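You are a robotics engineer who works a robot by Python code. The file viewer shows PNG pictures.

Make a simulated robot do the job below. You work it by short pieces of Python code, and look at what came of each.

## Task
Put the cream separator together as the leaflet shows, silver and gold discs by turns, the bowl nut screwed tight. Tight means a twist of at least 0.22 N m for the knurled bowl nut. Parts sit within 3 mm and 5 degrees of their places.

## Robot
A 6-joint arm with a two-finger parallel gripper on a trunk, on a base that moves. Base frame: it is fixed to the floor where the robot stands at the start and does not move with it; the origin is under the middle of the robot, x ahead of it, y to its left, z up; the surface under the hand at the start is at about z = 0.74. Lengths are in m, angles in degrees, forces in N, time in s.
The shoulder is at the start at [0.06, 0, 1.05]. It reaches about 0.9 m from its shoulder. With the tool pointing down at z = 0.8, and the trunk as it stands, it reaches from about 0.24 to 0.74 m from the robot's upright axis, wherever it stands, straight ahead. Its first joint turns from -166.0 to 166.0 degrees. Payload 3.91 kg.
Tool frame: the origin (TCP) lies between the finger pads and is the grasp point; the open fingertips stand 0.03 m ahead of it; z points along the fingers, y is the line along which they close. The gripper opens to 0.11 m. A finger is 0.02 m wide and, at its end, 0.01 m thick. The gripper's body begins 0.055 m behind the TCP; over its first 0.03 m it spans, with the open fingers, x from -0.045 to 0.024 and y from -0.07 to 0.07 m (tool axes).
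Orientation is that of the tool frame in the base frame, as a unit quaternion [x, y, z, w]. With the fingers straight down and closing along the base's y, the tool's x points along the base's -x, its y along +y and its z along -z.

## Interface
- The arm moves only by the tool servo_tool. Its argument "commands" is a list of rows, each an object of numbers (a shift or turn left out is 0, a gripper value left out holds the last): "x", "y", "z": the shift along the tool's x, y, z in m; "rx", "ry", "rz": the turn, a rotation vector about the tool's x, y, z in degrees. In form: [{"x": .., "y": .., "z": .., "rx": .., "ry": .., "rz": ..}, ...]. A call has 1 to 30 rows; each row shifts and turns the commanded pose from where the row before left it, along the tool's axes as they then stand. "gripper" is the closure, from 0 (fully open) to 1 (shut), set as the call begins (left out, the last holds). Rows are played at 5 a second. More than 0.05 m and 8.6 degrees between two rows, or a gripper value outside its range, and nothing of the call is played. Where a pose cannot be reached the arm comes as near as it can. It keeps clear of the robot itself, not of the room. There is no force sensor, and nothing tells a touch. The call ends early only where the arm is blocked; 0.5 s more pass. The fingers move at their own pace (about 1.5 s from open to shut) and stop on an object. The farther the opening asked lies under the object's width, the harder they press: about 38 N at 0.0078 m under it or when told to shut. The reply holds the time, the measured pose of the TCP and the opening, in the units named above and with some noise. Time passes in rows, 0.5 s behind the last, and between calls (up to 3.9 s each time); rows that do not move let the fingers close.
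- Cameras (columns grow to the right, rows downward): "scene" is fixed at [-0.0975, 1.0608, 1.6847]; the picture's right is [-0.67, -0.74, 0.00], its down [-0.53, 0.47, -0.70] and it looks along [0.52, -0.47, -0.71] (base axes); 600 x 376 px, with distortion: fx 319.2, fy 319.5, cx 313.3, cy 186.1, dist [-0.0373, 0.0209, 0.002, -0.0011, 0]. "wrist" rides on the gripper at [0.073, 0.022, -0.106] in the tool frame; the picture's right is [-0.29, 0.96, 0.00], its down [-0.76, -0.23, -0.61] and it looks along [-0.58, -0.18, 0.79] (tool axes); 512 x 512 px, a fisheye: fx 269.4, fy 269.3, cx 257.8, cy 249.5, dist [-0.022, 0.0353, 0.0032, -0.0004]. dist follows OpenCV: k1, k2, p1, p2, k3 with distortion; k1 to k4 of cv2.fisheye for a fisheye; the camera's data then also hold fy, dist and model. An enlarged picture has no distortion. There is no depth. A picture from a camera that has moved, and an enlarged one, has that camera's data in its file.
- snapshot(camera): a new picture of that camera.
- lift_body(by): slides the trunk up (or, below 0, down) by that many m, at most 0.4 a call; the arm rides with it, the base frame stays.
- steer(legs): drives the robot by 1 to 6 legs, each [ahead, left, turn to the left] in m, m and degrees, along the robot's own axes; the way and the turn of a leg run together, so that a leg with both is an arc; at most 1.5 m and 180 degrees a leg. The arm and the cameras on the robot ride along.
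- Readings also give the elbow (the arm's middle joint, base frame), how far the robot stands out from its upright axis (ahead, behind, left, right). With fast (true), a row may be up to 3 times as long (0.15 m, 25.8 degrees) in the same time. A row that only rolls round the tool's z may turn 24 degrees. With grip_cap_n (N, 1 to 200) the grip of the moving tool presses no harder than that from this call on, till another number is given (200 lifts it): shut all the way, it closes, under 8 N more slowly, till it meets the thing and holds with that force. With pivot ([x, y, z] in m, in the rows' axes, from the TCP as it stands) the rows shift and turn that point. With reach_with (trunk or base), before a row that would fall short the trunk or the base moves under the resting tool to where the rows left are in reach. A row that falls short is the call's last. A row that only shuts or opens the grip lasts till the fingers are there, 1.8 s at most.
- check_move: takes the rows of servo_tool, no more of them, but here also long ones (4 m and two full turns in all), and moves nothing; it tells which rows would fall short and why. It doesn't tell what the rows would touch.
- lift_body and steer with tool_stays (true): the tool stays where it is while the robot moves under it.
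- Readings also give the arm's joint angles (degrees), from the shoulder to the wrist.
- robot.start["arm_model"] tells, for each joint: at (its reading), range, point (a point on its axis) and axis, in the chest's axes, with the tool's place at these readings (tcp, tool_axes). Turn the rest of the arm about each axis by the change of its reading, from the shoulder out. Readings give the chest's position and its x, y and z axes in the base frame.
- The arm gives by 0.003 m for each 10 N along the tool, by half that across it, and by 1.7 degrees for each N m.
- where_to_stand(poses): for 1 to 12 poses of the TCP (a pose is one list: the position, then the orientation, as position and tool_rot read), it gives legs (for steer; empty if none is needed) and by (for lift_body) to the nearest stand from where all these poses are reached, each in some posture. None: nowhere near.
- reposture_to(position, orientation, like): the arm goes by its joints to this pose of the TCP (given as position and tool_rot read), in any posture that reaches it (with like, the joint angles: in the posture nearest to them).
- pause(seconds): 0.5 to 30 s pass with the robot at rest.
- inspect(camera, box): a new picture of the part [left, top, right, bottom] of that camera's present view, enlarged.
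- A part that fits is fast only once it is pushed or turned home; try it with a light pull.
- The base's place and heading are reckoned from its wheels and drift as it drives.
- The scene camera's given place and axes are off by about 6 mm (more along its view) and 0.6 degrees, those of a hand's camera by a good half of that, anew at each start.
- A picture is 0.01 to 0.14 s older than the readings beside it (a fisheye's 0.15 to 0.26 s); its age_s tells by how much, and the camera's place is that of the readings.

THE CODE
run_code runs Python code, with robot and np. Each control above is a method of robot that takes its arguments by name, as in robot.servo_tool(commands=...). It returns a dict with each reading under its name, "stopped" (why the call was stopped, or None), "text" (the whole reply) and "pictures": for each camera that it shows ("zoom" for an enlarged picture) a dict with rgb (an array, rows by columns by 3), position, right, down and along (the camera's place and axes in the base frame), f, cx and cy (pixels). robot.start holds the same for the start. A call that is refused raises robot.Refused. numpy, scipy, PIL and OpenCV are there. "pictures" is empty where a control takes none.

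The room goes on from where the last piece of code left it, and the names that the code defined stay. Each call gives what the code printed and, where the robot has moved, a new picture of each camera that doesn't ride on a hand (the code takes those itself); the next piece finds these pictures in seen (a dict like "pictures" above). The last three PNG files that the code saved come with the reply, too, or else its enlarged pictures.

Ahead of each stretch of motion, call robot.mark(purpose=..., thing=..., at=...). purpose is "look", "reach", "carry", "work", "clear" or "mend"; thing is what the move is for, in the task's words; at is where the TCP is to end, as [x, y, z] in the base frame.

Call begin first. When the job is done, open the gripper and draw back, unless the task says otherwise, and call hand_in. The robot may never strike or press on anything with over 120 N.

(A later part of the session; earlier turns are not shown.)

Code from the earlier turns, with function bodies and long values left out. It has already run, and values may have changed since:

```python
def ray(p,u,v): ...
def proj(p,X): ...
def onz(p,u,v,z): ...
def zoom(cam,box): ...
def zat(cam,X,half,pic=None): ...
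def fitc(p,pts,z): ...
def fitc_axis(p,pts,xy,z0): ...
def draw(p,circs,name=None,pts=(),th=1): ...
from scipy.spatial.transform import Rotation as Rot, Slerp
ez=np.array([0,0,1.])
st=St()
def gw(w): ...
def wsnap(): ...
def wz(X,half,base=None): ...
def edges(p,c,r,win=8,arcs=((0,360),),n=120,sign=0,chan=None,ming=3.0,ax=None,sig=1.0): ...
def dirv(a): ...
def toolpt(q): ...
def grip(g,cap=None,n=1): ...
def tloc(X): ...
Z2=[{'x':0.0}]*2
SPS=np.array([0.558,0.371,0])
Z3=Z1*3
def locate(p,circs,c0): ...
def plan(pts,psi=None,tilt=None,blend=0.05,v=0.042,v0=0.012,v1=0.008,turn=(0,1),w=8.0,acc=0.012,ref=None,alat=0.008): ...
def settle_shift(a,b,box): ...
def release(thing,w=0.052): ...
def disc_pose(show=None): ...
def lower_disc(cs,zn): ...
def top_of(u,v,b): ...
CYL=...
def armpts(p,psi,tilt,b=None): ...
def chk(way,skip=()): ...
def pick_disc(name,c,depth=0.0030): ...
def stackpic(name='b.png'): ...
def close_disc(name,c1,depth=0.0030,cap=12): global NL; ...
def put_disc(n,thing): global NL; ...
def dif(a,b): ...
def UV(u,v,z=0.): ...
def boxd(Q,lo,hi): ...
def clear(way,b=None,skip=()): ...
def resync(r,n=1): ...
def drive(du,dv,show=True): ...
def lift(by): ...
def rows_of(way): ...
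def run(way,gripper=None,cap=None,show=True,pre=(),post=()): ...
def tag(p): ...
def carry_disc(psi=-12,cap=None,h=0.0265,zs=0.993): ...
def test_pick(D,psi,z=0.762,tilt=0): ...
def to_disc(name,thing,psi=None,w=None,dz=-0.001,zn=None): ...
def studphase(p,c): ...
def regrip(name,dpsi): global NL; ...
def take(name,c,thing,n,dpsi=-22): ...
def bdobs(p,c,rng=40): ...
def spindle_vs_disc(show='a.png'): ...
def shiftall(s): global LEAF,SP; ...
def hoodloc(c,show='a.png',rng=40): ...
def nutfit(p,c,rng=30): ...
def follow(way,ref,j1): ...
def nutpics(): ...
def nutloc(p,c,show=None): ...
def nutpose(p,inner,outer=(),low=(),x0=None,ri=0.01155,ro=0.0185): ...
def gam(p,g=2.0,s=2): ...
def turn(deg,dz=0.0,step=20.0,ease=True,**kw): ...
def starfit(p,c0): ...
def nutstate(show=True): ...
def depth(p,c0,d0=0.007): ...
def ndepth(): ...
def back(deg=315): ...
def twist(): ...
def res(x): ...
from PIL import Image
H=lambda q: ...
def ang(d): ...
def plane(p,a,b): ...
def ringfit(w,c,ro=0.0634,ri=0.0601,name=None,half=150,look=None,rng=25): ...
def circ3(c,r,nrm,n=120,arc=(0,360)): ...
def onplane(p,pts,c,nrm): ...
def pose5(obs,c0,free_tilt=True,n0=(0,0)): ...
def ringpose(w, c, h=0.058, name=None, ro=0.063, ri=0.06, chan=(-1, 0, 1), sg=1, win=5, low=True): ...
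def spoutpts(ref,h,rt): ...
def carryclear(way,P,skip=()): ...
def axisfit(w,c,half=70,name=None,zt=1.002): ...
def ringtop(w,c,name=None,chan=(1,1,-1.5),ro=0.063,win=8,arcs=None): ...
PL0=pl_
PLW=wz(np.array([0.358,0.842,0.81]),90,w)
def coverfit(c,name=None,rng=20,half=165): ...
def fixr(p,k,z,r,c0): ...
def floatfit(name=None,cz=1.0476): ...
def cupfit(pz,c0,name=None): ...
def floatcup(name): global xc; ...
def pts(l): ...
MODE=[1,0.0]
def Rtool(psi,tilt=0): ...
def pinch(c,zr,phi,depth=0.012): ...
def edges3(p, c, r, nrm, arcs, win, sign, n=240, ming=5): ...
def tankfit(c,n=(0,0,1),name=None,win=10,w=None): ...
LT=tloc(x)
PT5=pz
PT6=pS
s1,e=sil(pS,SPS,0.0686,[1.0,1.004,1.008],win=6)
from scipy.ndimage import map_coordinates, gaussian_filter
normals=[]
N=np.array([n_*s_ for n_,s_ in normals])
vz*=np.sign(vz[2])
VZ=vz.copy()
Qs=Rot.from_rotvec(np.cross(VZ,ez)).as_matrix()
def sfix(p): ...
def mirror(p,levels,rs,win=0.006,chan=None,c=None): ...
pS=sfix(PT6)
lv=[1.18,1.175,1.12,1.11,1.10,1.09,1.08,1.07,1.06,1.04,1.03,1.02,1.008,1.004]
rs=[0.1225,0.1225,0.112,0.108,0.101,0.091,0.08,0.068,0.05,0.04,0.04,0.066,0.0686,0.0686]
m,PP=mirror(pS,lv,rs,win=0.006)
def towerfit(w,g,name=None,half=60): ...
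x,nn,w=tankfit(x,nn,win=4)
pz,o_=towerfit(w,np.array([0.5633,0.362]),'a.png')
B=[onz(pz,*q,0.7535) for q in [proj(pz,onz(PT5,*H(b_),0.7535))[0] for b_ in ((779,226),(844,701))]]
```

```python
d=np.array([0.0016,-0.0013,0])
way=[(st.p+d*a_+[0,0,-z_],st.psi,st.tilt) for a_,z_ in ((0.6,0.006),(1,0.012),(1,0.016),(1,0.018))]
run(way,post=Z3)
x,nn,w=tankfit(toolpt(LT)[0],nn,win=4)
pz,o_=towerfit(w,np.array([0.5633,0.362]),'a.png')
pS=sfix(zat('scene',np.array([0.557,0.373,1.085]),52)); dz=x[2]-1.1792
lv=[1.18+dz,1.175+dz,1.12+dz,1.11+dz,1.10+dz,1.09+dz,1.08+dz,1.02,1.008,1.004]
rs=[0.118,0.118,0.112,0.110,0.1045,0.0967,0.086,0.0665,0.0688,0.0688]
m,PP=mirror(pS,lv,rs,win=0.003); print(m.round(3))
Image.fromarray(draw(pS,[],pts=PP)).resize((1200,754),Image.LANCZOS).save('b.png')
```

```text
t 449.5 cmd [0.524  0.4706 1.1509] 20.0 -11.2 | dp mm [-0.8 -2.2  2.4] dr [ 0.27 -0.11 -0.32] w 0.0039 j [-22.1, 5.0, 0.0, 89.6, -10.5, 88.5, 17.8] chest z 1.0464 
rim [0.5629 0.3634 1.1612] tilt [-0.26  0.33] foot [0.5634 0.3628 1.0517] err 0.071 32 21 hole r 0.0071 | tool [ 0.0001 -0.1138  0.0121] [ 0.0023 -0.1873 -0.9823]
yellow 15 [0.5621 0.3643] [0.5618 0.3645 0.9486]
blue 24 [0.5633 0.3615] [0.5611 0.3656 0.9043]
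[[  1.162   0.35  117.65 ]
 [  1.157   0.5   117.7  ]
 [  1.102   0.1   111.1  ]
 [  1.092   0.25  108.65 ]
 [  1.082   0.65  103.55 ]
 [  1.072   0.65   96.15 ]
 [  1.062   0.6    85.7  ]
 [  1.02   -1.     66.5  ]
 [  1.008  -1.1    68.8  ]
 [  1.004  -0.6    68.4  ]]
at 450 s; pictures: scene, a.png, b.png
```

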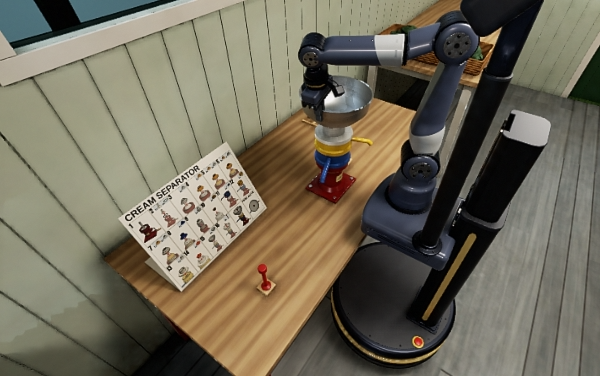

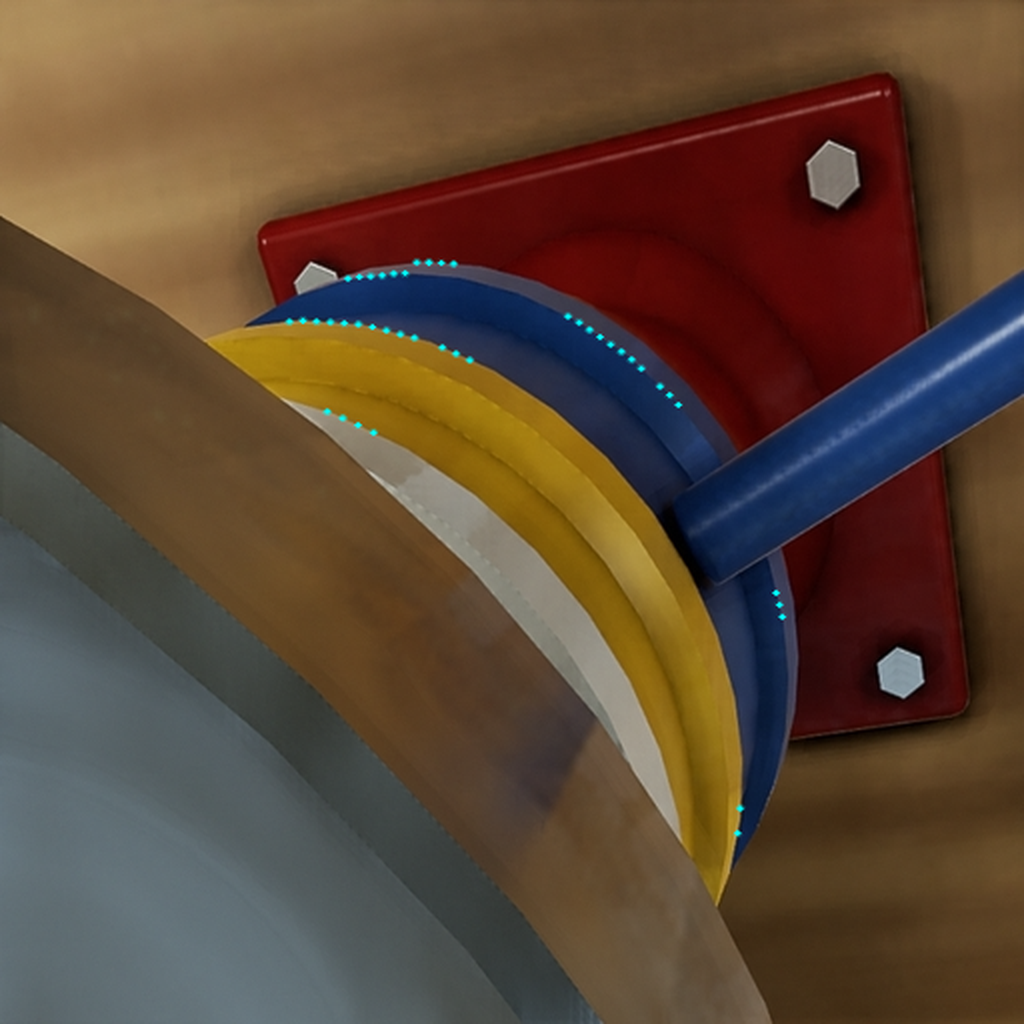

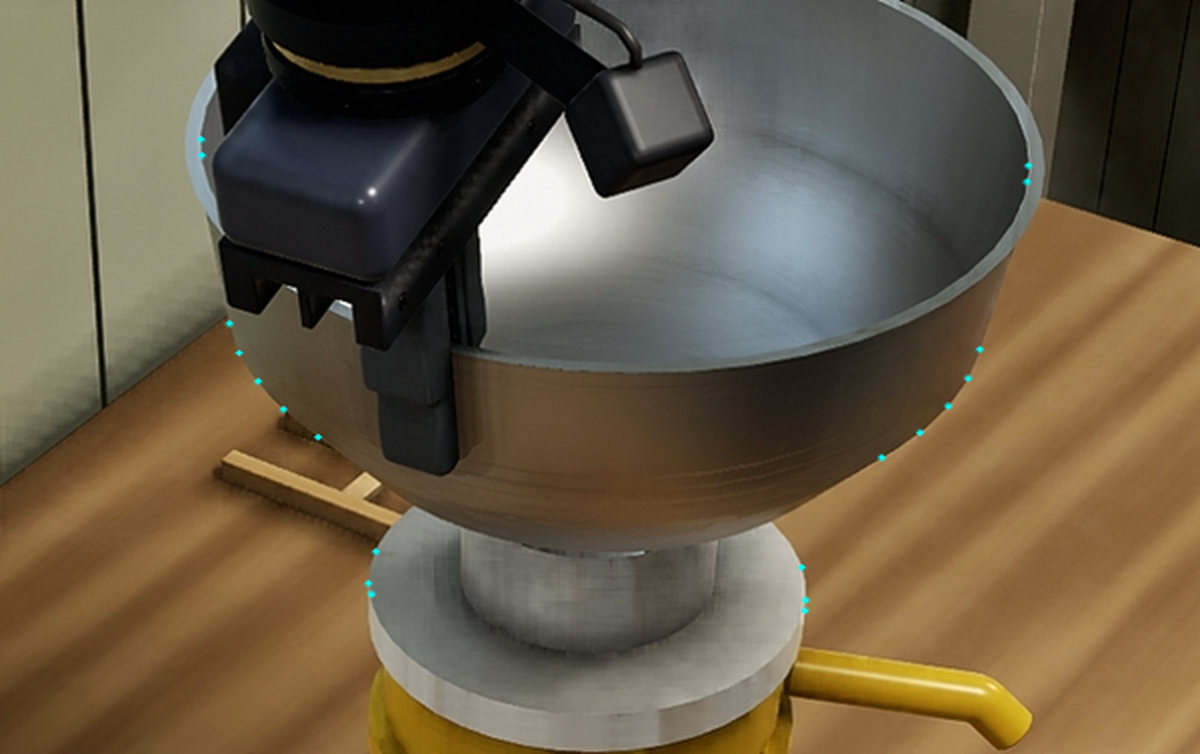

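```python
pz,o_=towerfit(w,np.array([0.5622,0.3643]),'a.png'); print('foot',x-0.1095*nn)
```

```text
cover 36 [0.5624 0.3645] [0.5622 0.3647 0.9963]
yellow 42 [0.5621 0.3645] [0.562  0.3646 0.948 ]
blue 46 [0.5616 0.3653] [0.5619 0.365  0.8876]
foot [0.5634 0.3628 1.0517]
at 450 s; pictures: a.png
```

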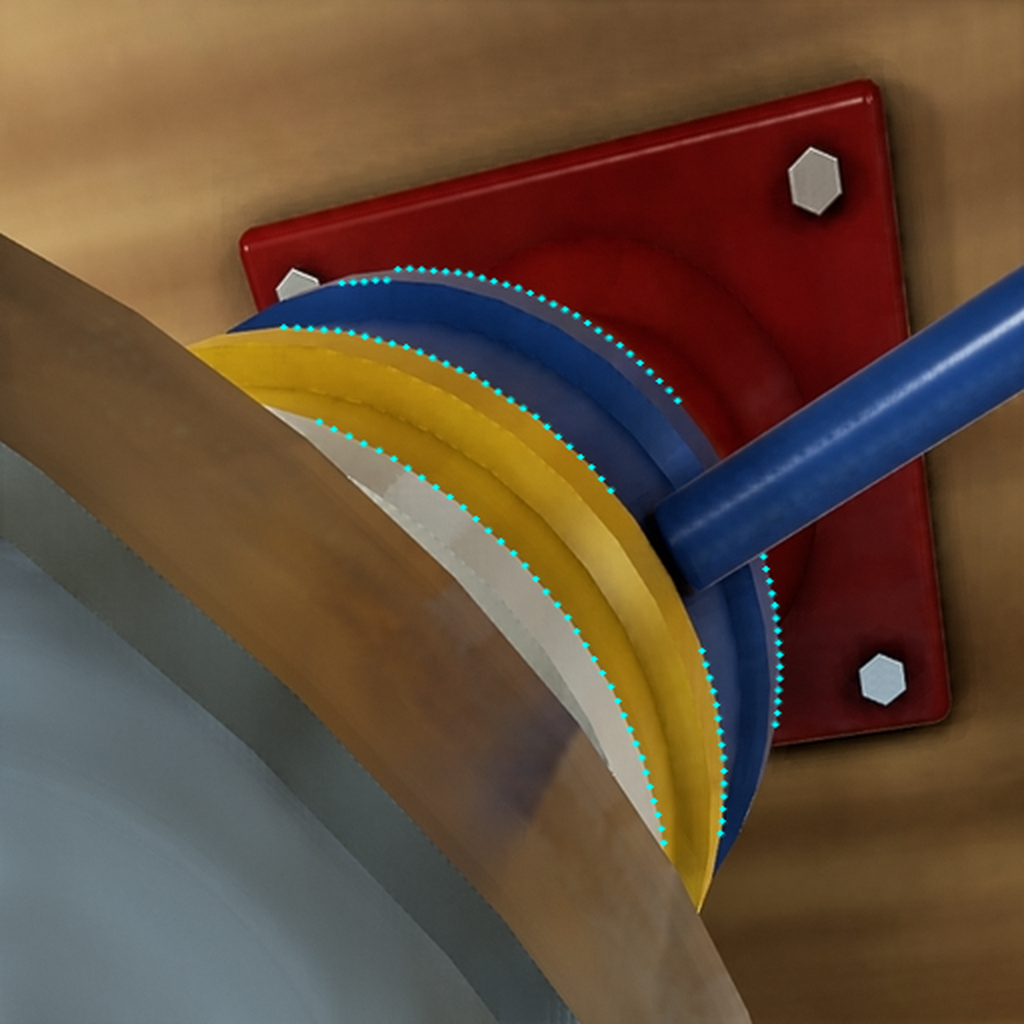

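```python
def tanklook(g):
    global x,nn
    x,nn,w=tankfit(toolpt(LT)[0],nn,win=4)
    pz,o_=towerfit(w,np.array(g),'a.png')
    pS=sfix(zat('scene',np.array([0.557,0.373,1.08]),52)); dz=x[2]-1.1792
    lv=[1.18+dz,1.175+dz,1.12+dz,1.11+dz,1.10+dz,1.09+dz,1.08+dz,1.02,1.008,1.004]
    m,PP=mirror(pS,lv,rs,win=0.003); print(m[:,1].round(2))
    Image.fromarray(draw(pS,[],pts=PP)).resize((1200,754),Image.LANCZOS).save('b.png')
d=np.array([-0.0004,0.0015,0])
run([(st.p+d*0.6+[0,0,-0.0005],st.psi,st.tilt),(st.p+d+[0,0,-0.001],st.psi,st.tilt)],post=Z3)
tanklook([0.5624,0.364])
```

```text
t 450.6 cmd [0.5236 0.4721 1.1499] 20.0 -11.2 | dp mm [-1.1 -2.9  2.4] dr [ 0.25  0.01 -0.33] w 0.0039 j [-22.2, 5.1, 0.0, 89.7, -10.5, 88.3, 18.0] chest z 1.0464 
rim [0.5625 0.3652 1.1603] tilt [-0.2   0.46] foot [0.5629 0.3643 1.0508] err 0.069 32 22 hole r 0.0071 | tool [ 0.     -0.1136  0.0119] [ 0.0005 -0.1857 -0.9826]
cover 35 [0.562  0.3647] [0.5617 0.3649 0.9965]
yellow 42 [0.5617 0.3647] [0.5615 0.3648 0.948 ]
blue 46 [0.5611 0.3654] [0.5616 0.365  0.887 ]
[-0.55 -0.35 -0.65 -0.65 -0.25 -0.15 -0.1  -0.95 -1.1  -0.7 ]
at 451 s; pictures: scene, a.png, b.png
```

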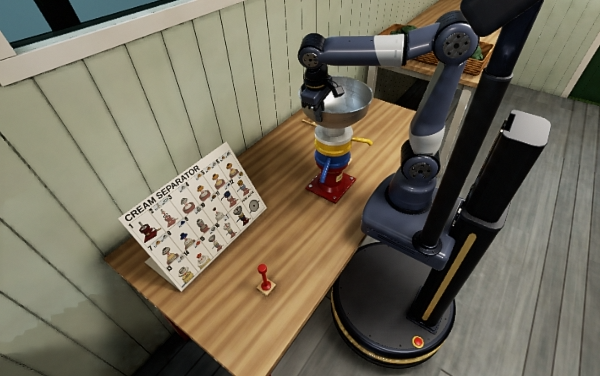

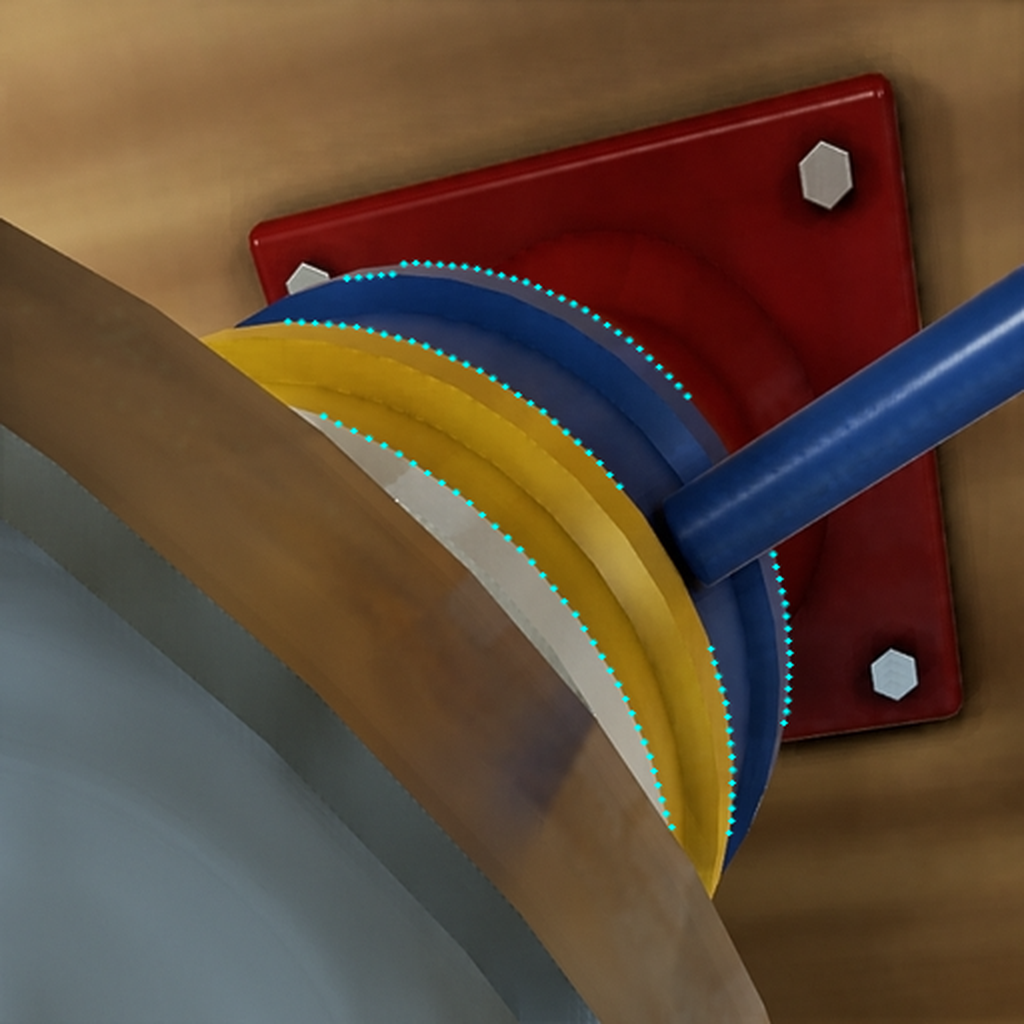

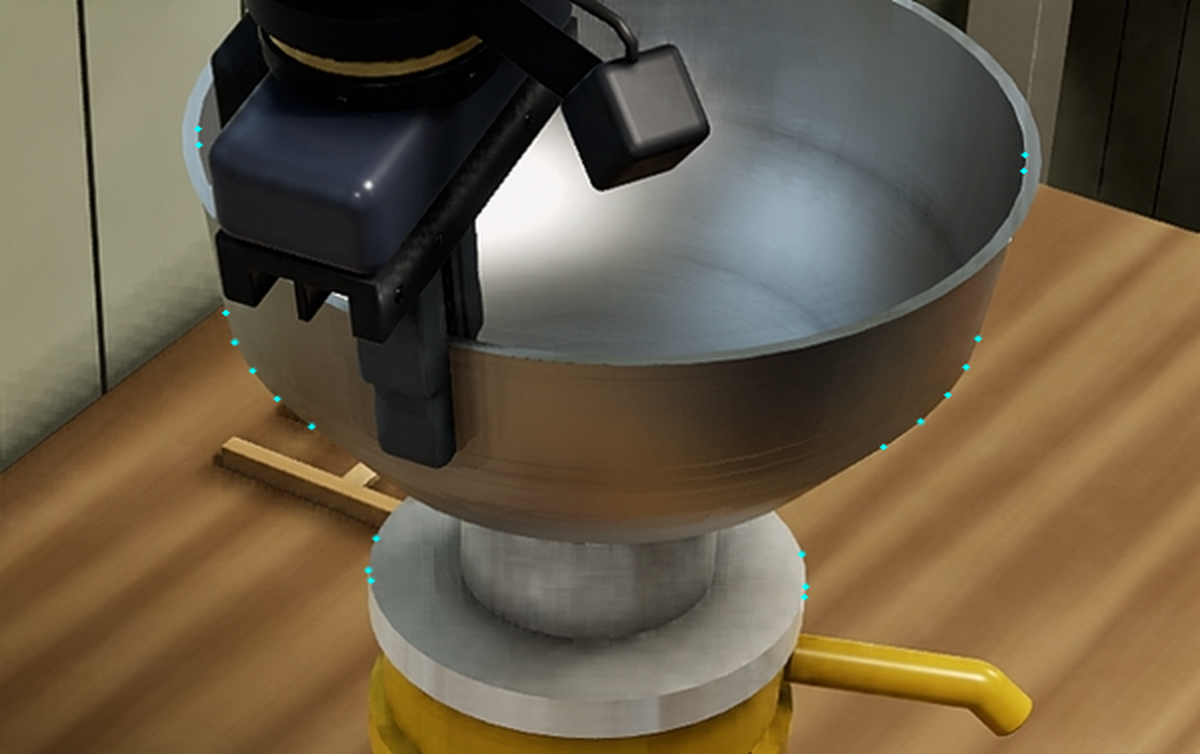

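```python
d=np.array([-0.0005,0.0007,0])
run([(st.p+d*a_+[0,0,-z_],st.psi,st.tilt) for a_,z_ in ((1,0.0015),(1,0.004),(1,0.0065),(1,0.009))],post=Z2)
x,nn,w=tankfit(toolpt(LT)[0],nn,win=4)
pz,o_=towerfit(w,np.array([0.562,0.3645]),'a.png')
```

```text
t 451.9 cmd [0.5231 0.4728 1.1409] 20.0 -11.2 | dp mm [ 1.  -0.4  1.7] dr [ 0.25  0.01 -0.33] w 0.0039 j [-22.5, 5.6, 0.0, 91.0, -10.5, 86.6, 18.6] chest z 1.0464 
rim [0.562  0.3658 1.1513] tilt [-0.23  0.42] foot [0.5625 0.365  1.0418] err 0.076 33 22 hole r 0.0072 | tool [ 0.0001 -0.1137  0.0119] [ 0.0013 -0.1862 -0.9825]
cover 28 [0.5632 0.3636] [0.5288 0.3981 1.1078]
yellow 42 [0.5623 0.3632] [0.5619 0.3635 0.949 ]
blue 46 [0.5617 0.364 ] [0.5619 0.3639 0.8888]
at 452 s; pictures: scene, a.png
```

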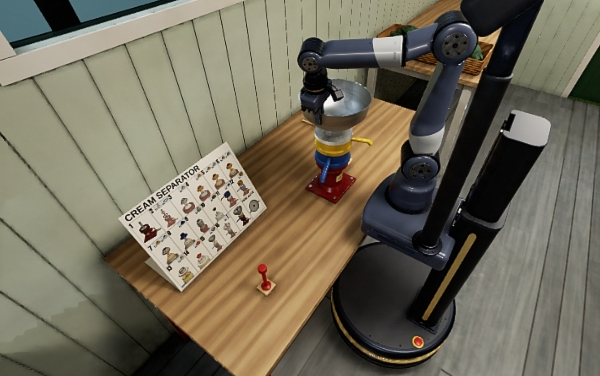

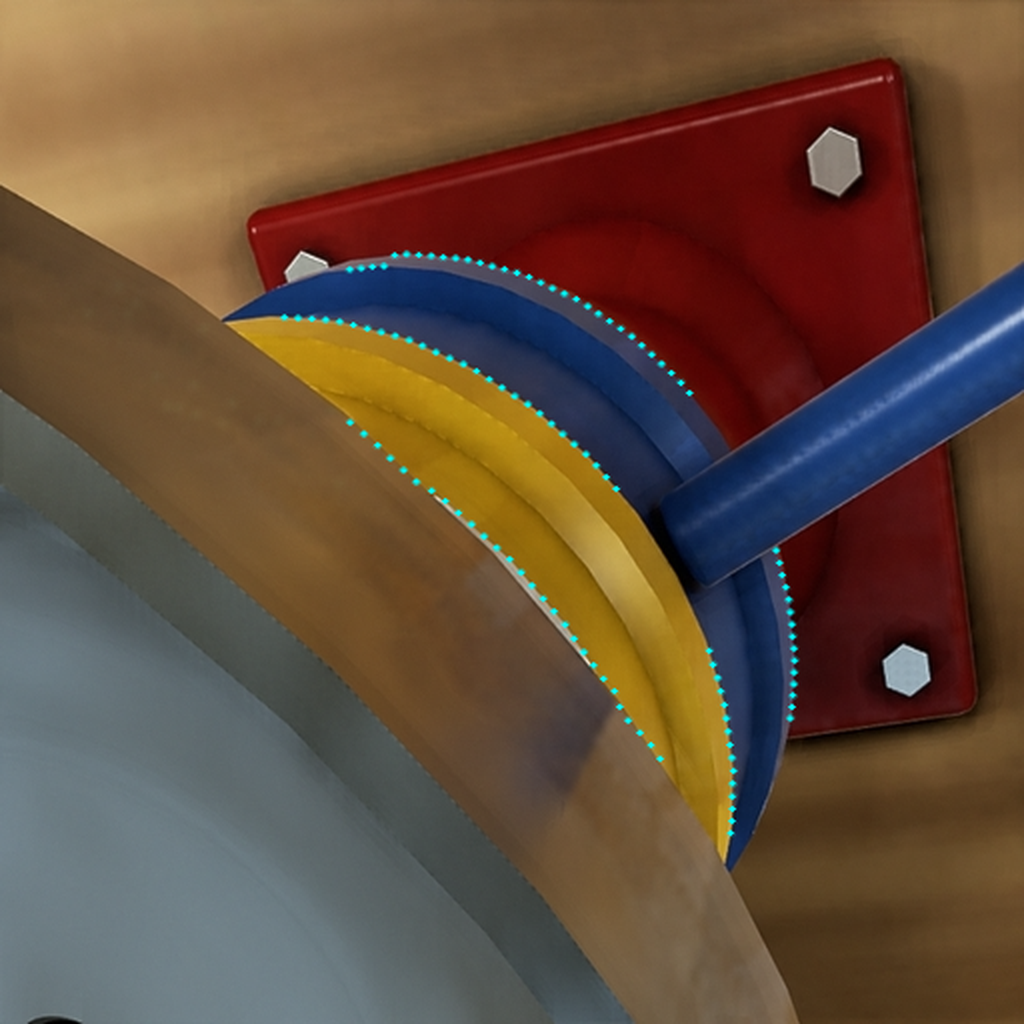

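```python
d=np.array([0.0,-0.0007,0])
run([(st.p+d*a_+[0,0,-z_],st.psi,st.tilt) for a_,z_ in ((1,0.002),(1,0.0045),(1,0.0065),(1,0.008))],post=Z2)
x,nn,w=tankfit(toolpt(LT)[0],nn,win=4)
pz,o_=towerfit(w,np.array([0.562,0.3638]),'a.png')
pS=zat('scene',np.array([0.557,0.373,1.07]),52); PT8=pS; Image.fromarray(pS['rgb']).resize((1200,754),Image.LANCZOS).save('b.png')
```

```text
t 453.2 cmd [0.5231 0.4721 1.1329] 20.0 -11.2 | dp mm [-0.2 -0.1  3.8] dr [-0.08 -0.16 -0.19] w 0.0039 j [-22.7, 5.8, 0.0, 91.8, -10.8, 85.8, 19.0] chest z 1.0465 
rim [0.562  0.3652 1.1434] tilt [-0.25  0.5 ] foot [0.5625 0.3642 1.0339] err 0.063 33 22 hole r 0.0072 | tool [ 0.     -0.1136  0.0118] [ 0.0011 -0.1848 -0.9828]
cover 17 [0.5607 0.3638] [0.486  0.4368 1.2322]
yellow 42 [0.5616 0.3652] [0.5616 0.3651 0.9471]
blue 26 [0.5611 0.3664] [0.5621 0.3654 0.8837]
at 453 s; pictures: scene, a.png, b.png
```

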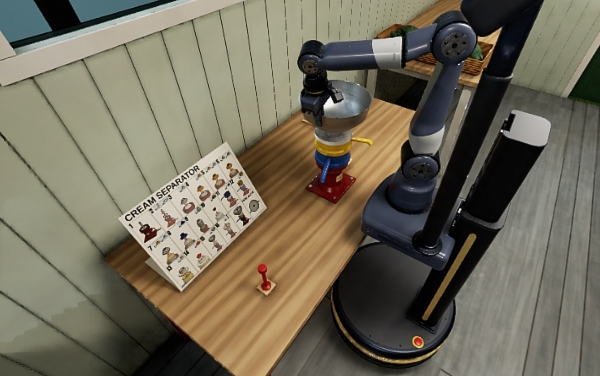

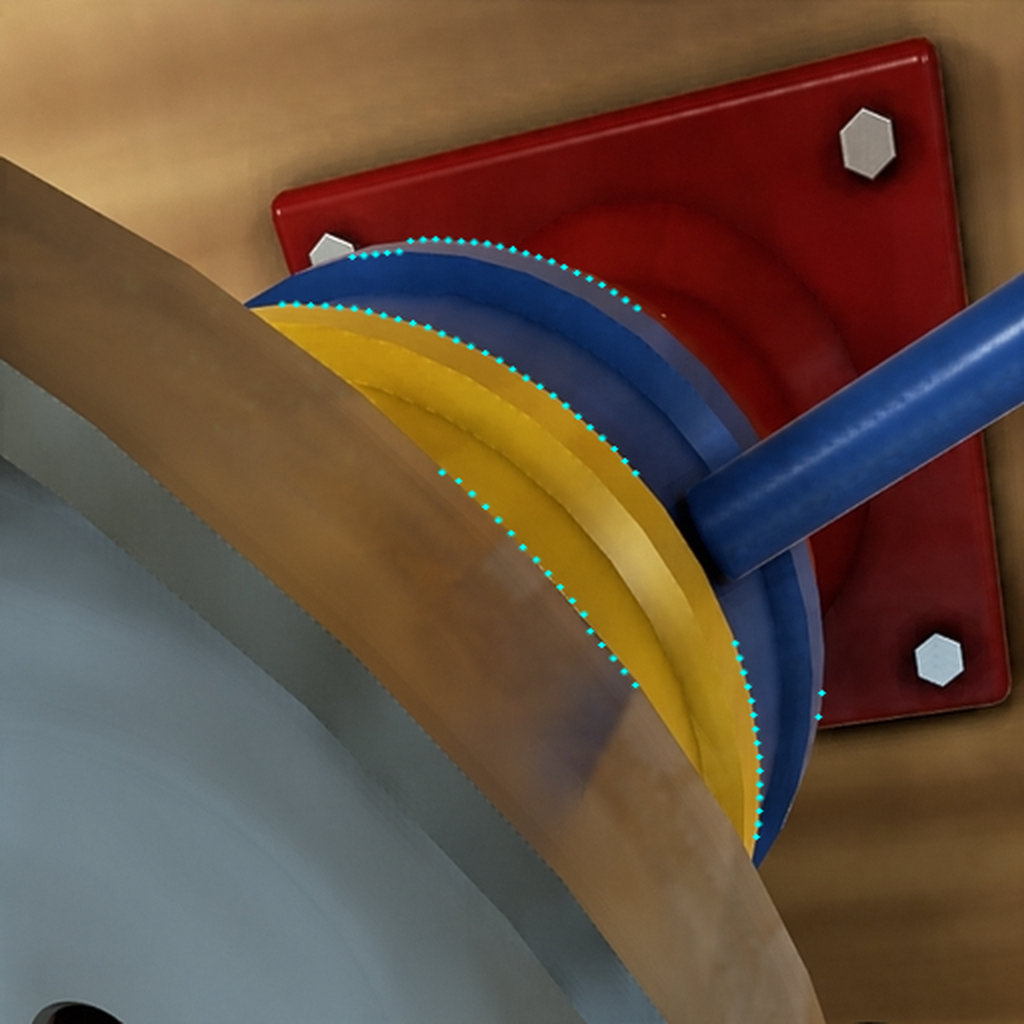

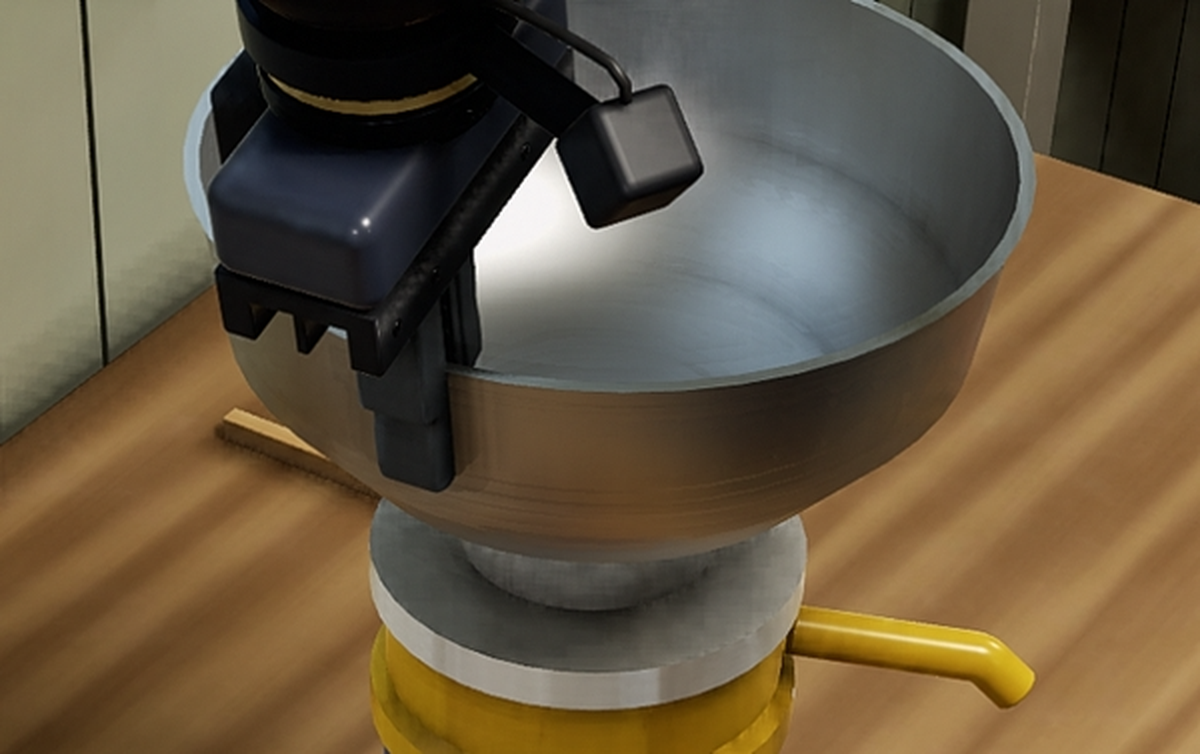

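```python
robot.mark(purpose='clear',thing='steel tank',at=[float(v_) for v_ in st.p-0.08*Rtool(st.psi,st.tilt)[:,2]])
grip(gw(0.030),n=3)
x,nn,w=tankfit(x,nn,win=6,name='a.png'); XTK=x.copy()
pz,o_=towerfit(w,np.array([0.562,0.3645]))
pS=sfix(zat('scene',np.array([0.557,0.373,1.07]),52)); dz=x[2]-1.1792
lv=[1.18+dz,1.175+dz,1.12+dz,1.11+dz,1.10+dz,1.09+dz,1.08+dz,1.008,1.004]
m,PP=mirror(pS,lv,rs[:7]+rs[8:],win=0.003); print(m[:,1].round(2))
Image.fromarray(draw(pS,[],pts=PP)).resize((1200,754),Image.LANCZOS).save('b.png')
```

```text
t 454.4 cmd [0.5231 0.4721 1.1329] 20.0 -11.2 | dp mm [ 0.5 -1.6  2.2] dr [ 0.23  0.12 -0.34] w 0.0297 j [-22.3, 5.9, 0.0, 91.9, -10.4, 85.7, 18.6] chest z 1.0464 
rim [0.5627 0.3652 1.1448] tilt [-0.1   0.34] foot [0.5629 0.3645 1.0353] err 0.06 33 19 hole r 0.0072 | tool [-0.0006 -0.1141  0.0105] [-0.0003 -0.1882 -0.9821]
cover 25 [0.5623 0.3641] [0.5286 0.3977 1.103 ]
yellow 42 [0.5627 0.3646] [0.5626 0.3647 0.948 ]
blue 42 [0.5624 0.3655] [0.5624 0.3655 0.8896]
[-1.2  -1.1  -1.15 -1.25 -1.15 -1.05 -0.65 -1.35 -1.25]
at 454 s; pictures: scene, a.png, b.png
```

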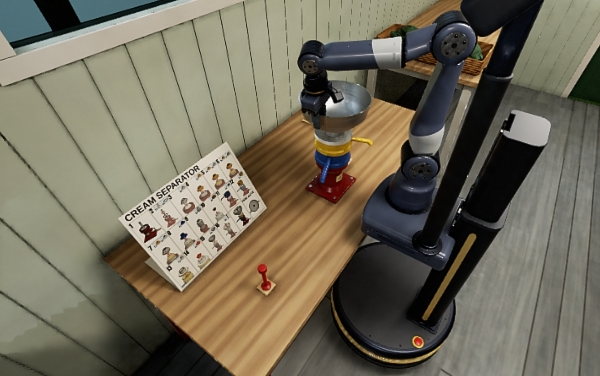

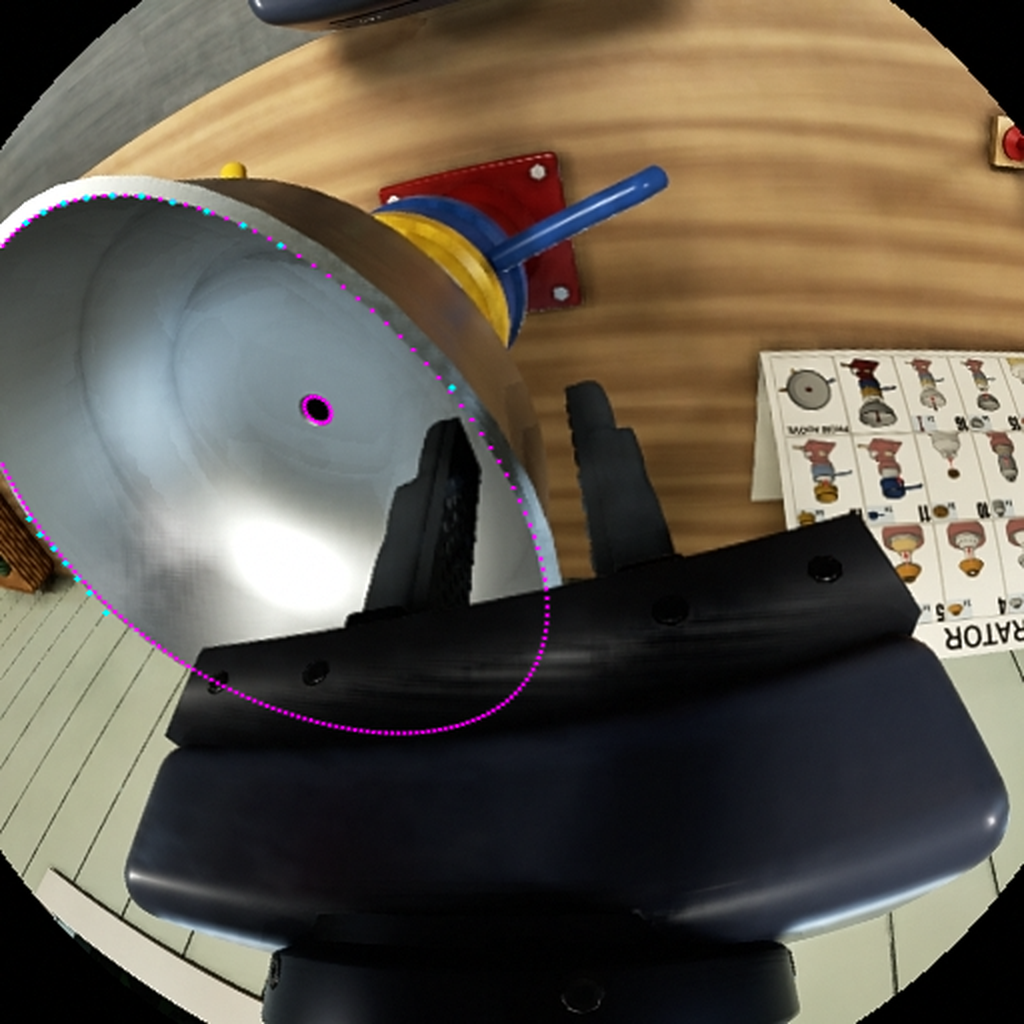

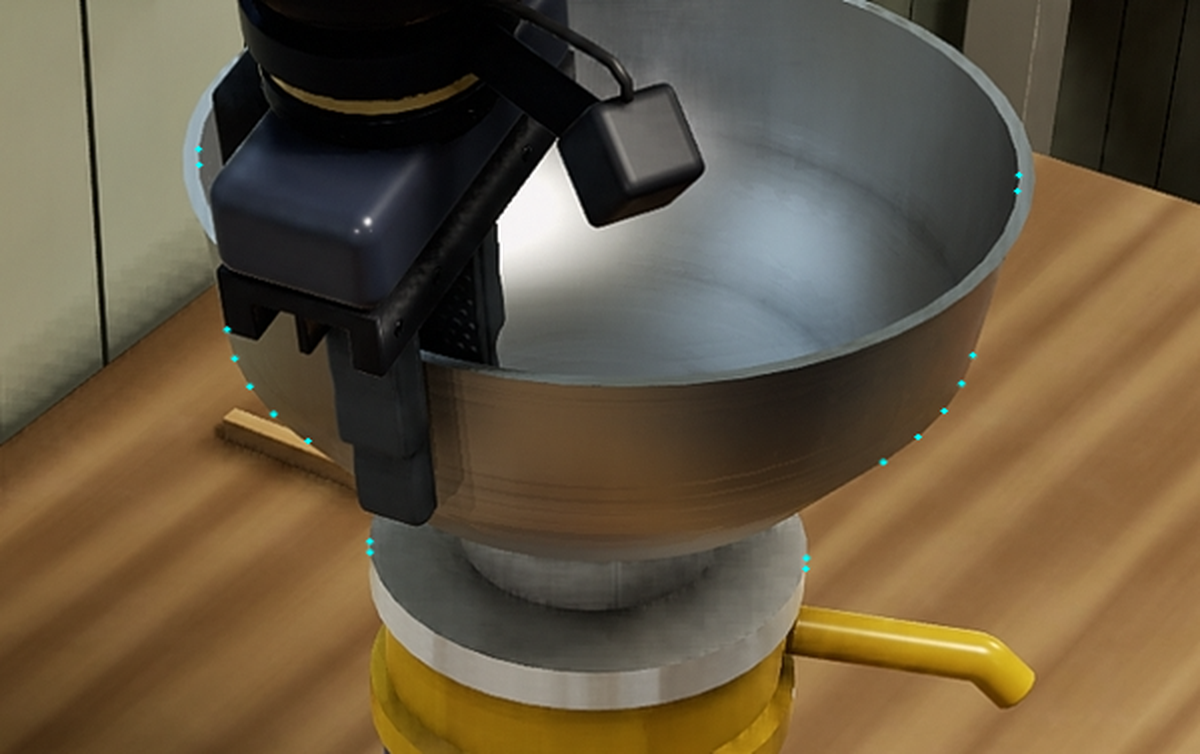

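```python
fl=pts([(623,446),(640,417),(680,408),(735,432),(768,475),(772,505),(752,533),(720,538)])
for z in (0.747,0.750,0.753): print('flange',z,fitc(PLW,fl,z))
cfl=fitc(PLW,fl,0.750)[0]
hd=pts([(320,755),(335,788),(400,825),(470,840),(520,828)]); print('head top',fitc_axis(PLW,hd,cfl[:2],0.85))
hb=pts([(400,672),(440,670),(500,684),(550,715),(572,750)]); print('head foot',fitc_axis(PLW,hb,cfl[:2],0.835))
fs=pts([(529,505),(545,560),(610,590),(680,560),(709,490),(680,435)]); f_=fitc(PL0,fs,0.752); print('scene flange',f_)
print('scene head',fitc_axis(PL0,pts([(471,200),(495,145),(556,120),(610,145),(627,185)]),f_[0][:2],0.85))
CYL['tanktop']=[0.5625,0.3645,0.123,1.146]
CP=cfl[:2].copy(); Gh=np.r_[CP,0.925]
way=plan([st.p-0.085*Rtool(st.psi,st.tilt)[:,2],np.array([0.45,0.64,1.17]),np.r_[CP,1.02],Gh],psi=20,tilt=0,blend=0.05,turn=(0.18,0.85),v=0.042)
for q in way: print(q[0],round(q[1]),round(q[2],1))
print(robot.check_move(commands=rows_of(way+[(np.r_[CP,0.88],20,0),(np.r_[CP,0.845],20,0)])[:30])['text']); print(len(way),clear(way[3:]),clear([(np.r_[CP,0.845],20,0)]))
```

```text
flange 0.747 (array([0.361 , 0.837 , 0.0167]), np.float64(0.0006294571476480222))
flange 0.75 (array([0.3603, 0.8392, 0.0164]), np.float64(0.0006202271833491944))
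flange 0.753 (array([0.3595, 0.8414, 0.0162]), np.float64(0.0006109972191661837))
head top (array([0.8586, 0.0124]), np.float64(0.0003634557965881413))
head foot (array([0.843 , 0.0125]), np.float64(0.0004669892423165359))
scene flange (array([0.3613, 0.8479, 0.0162]), np.float64(0.0002423224167455336))
scene head (array([0.8603, 0.0127]), np.float64(0.0006045397352388276))
[0.5221 0.4749 1.1478] 20 -11.2
[0.5206 0.4791 1.1703] 20 -11.2
[0.5176 0.4864 1.1899] 20 -11.2
[0.5131 0.4971 1.2012] 20 -11.2
[0.5068 0.5115 1.2056] 20 -11.2
[0.4981 0.5314 1.203 ] 20 -11.1
[0.4865 0.5576 1.195 ] 20 -10.4
[0.4718 0.5908 1.1849] 20 -9.5
[0.4561 0.6261 1.1721] 20 -8.3
[0.4412 0.6595 1.1542] 20 -7.0
[0.4272 0.6906 1.1319] 20 -5.6
[0.4134 0.7212 1.1089] 20 -4.2
[0.3997 0.7518 1.0858] 20 -2.9
[0.3864 0.7813 1.0636] 20 -1.7
[0.3753 0.8059 1.045 ] 20 -0.9
[0.3674 0.8233 1.0258] 20 -0.3
[0.3625 0.8342 1.0036] 20 0.0
[0.3604 0.839  0.9774] 20 0.0
[0.3603 0.8392 0.9532] 20 0.0
[0.3603 0.8392 0.9357] 20 0.0
[0.3603 0.8392 0.925 ] 20 0.0
every row is in reach
21 {} {'plug': (0.043, 'body')}
at 454 s; pictures: scene
```

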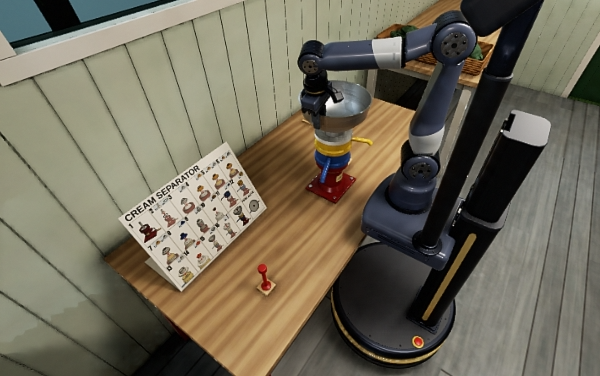

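```python
way=plan([st.p-0.105*Rtool(st.psi,st.tilt)[:,2],np.array([0.45,0.64,1.185]),np.r_[CP,1.02],Gh],psi=20,tilt=0,blend=0.05,turn=(0.2,0.85),v=0.042)
chk(way,skip=('tanktop',))
robot.mark(purpose='reach',thing='red plug',at=[float(CP[0]),float(CP[1]),0.856])
run(way,gripper=gw(0.05),post=Z3); MODE[0]=0
w=wsnap(); pz=wz(np.r_[CP,0.81],70,w); PL1=pz
Image.fromarray(draw(pz,[(np.r_[CP,0.859],0.0124),(np.r_[CP,0.843],0.0125),(np.r_[CP,0.752],0.0163)])).resize((1024,1024),Image.LANCZOS).save('a.png')
pS=zat('scene',np.array([0.557,0.373,0.98]),90); Image.fromarray(pS['rgb']).resize((1200,754),Image.LANCZOS).save('b.png')
```

```text
22 rows; every row is in reach {}
t 459.5 cmd [0.3603 0.8392 0.925 ] 20.0 0.0 | dp mm [ 0.6 -0.   4.6] dr [0.   0.   0.15] w 0.0496 j [-62.6, 49.4, 0.0, 66.2, 0.1, 64.2, 57.4] chest z 1.0472
at 460 s; pictures: scene, a.png, b.png
```

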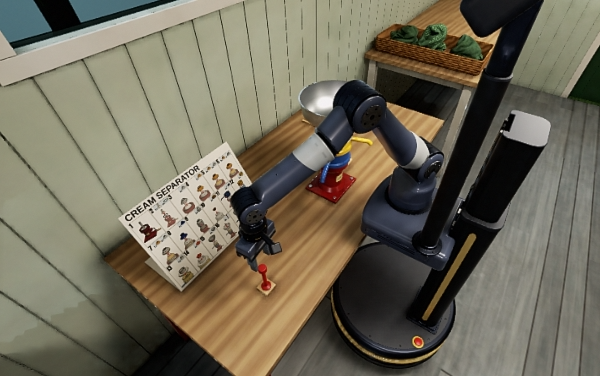

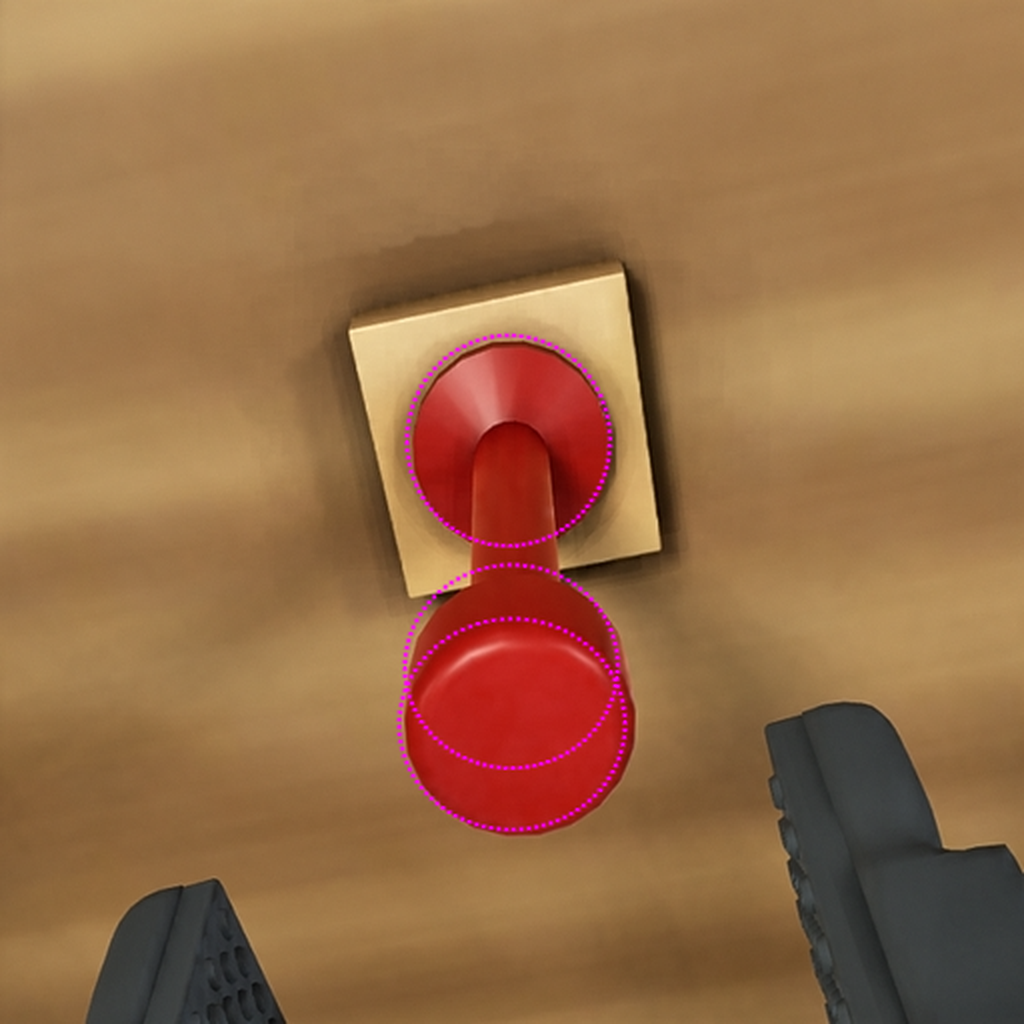

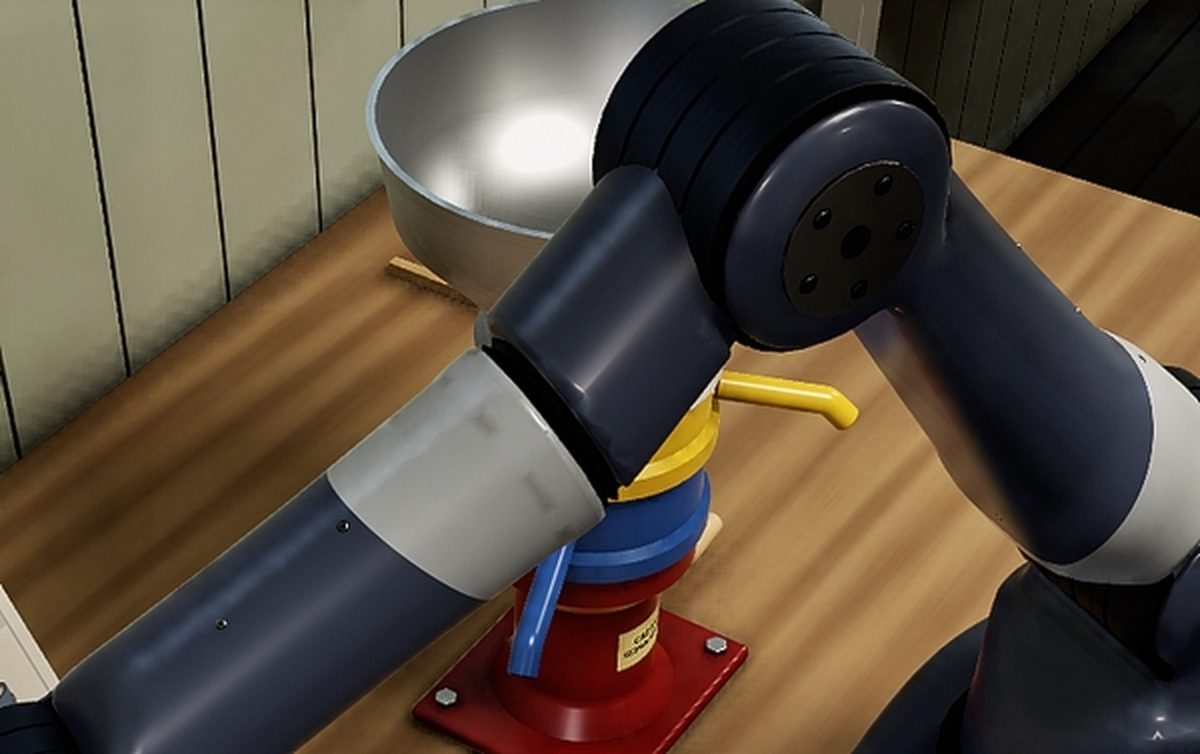

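```python
RH,RF,HP=0.0125,0.016,0.107
def plugfit(ch,name=None,w=None,half=100,rng=12):
    w=wsnap() if w is None else w; a=st.psi+163
    pz=wz(ch-[0,0,0.035],half,w); red=(1,-1.3,0)
    c1=ch.copy(); c2=ch-[0,0,HP]
    for wn in (rng,4):
        kf=edges(pz,c2,RF,win=wn,arcs=((a-125,a+125),),chan=red,sign=-1,ming=2); cf=locate(pz,[(kf,RF,0)],c2) if False else np.r_[fixr(pz,kf,c2[2],RF,c2),c2[2]]; c2=cf
        kh=edges(pz,c1,RH,win=wn,arcs=((a+95,a+265),),chan=red,sign=-1,ming=2); c1=np.r_[fixr(pz,kh,c1[2],RH,c1),c1[2]]
    lf=locate(pz,[(kf,RF,0)],c2); lh=locate(pz,[(kh,RH,0)],c1)
    print('head',c1,'free',lh,len(kh),'| flange',c2,'free',lf,len(kf))
    if name: Image.fromarray(draw(pz,[(c1,RH),(c2,RF)],pts=np.vstack([kf,kh])[::3])).resize((1024,1024),Image.LANCZOS).save(name)
    return c1,c2,lh,lf,pz
c1,c2,lh,lf,pz=plugfit(np.r_[CP,0.859],'a.png',w=w,half=70)
CP=(c1[:2]+c2[:2])/2; G=np.r_[CP,0.858]
way=plan([np.r_[CP,0.895],G],blend=0.012,v=0.022,v1=0.006)
robot.mark(purpose='reach',thing='red plug',at=[float(v_) for v_ in G])
run(way,post=Z3)
c1,c2,lh,lf,pz=plugfit(np.r_[CP,0.859],'b.png',half=110,rng=20); print(tloc(c1),tloc(c2))
```

```text
head [0.3609 0.8402 0.859 ] free [0.3604 0.8401 0.8599] 56 | flange [0.3611 0.8397 0.752 ] free [0.3614 0.8398 0.7505] 83
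t 461.2 cmd [0.361 0.84  0.858] 20.0 0.0 | dp mm [ 1.6 -0.8  4.4] dr [-0.02  0.11  0.15] w 0.0496 j [-62.4, 55.6, 0.0, 68.0, 0.2, 56.3, 57.2] chest z 1.0472 
head [0.3599 0.8418 0.859 ] free [0.3612 0.8419 0.8576] 56 | flange [0.3599 0.8415 0.752 ] free [0.36   0.8415 0.7517] 83
[ 0.0004  0.0021 -0.001 ] [0.0005 0.0018 0.106 ]
at 461 s; pictures: scene, a.png, b.png
```

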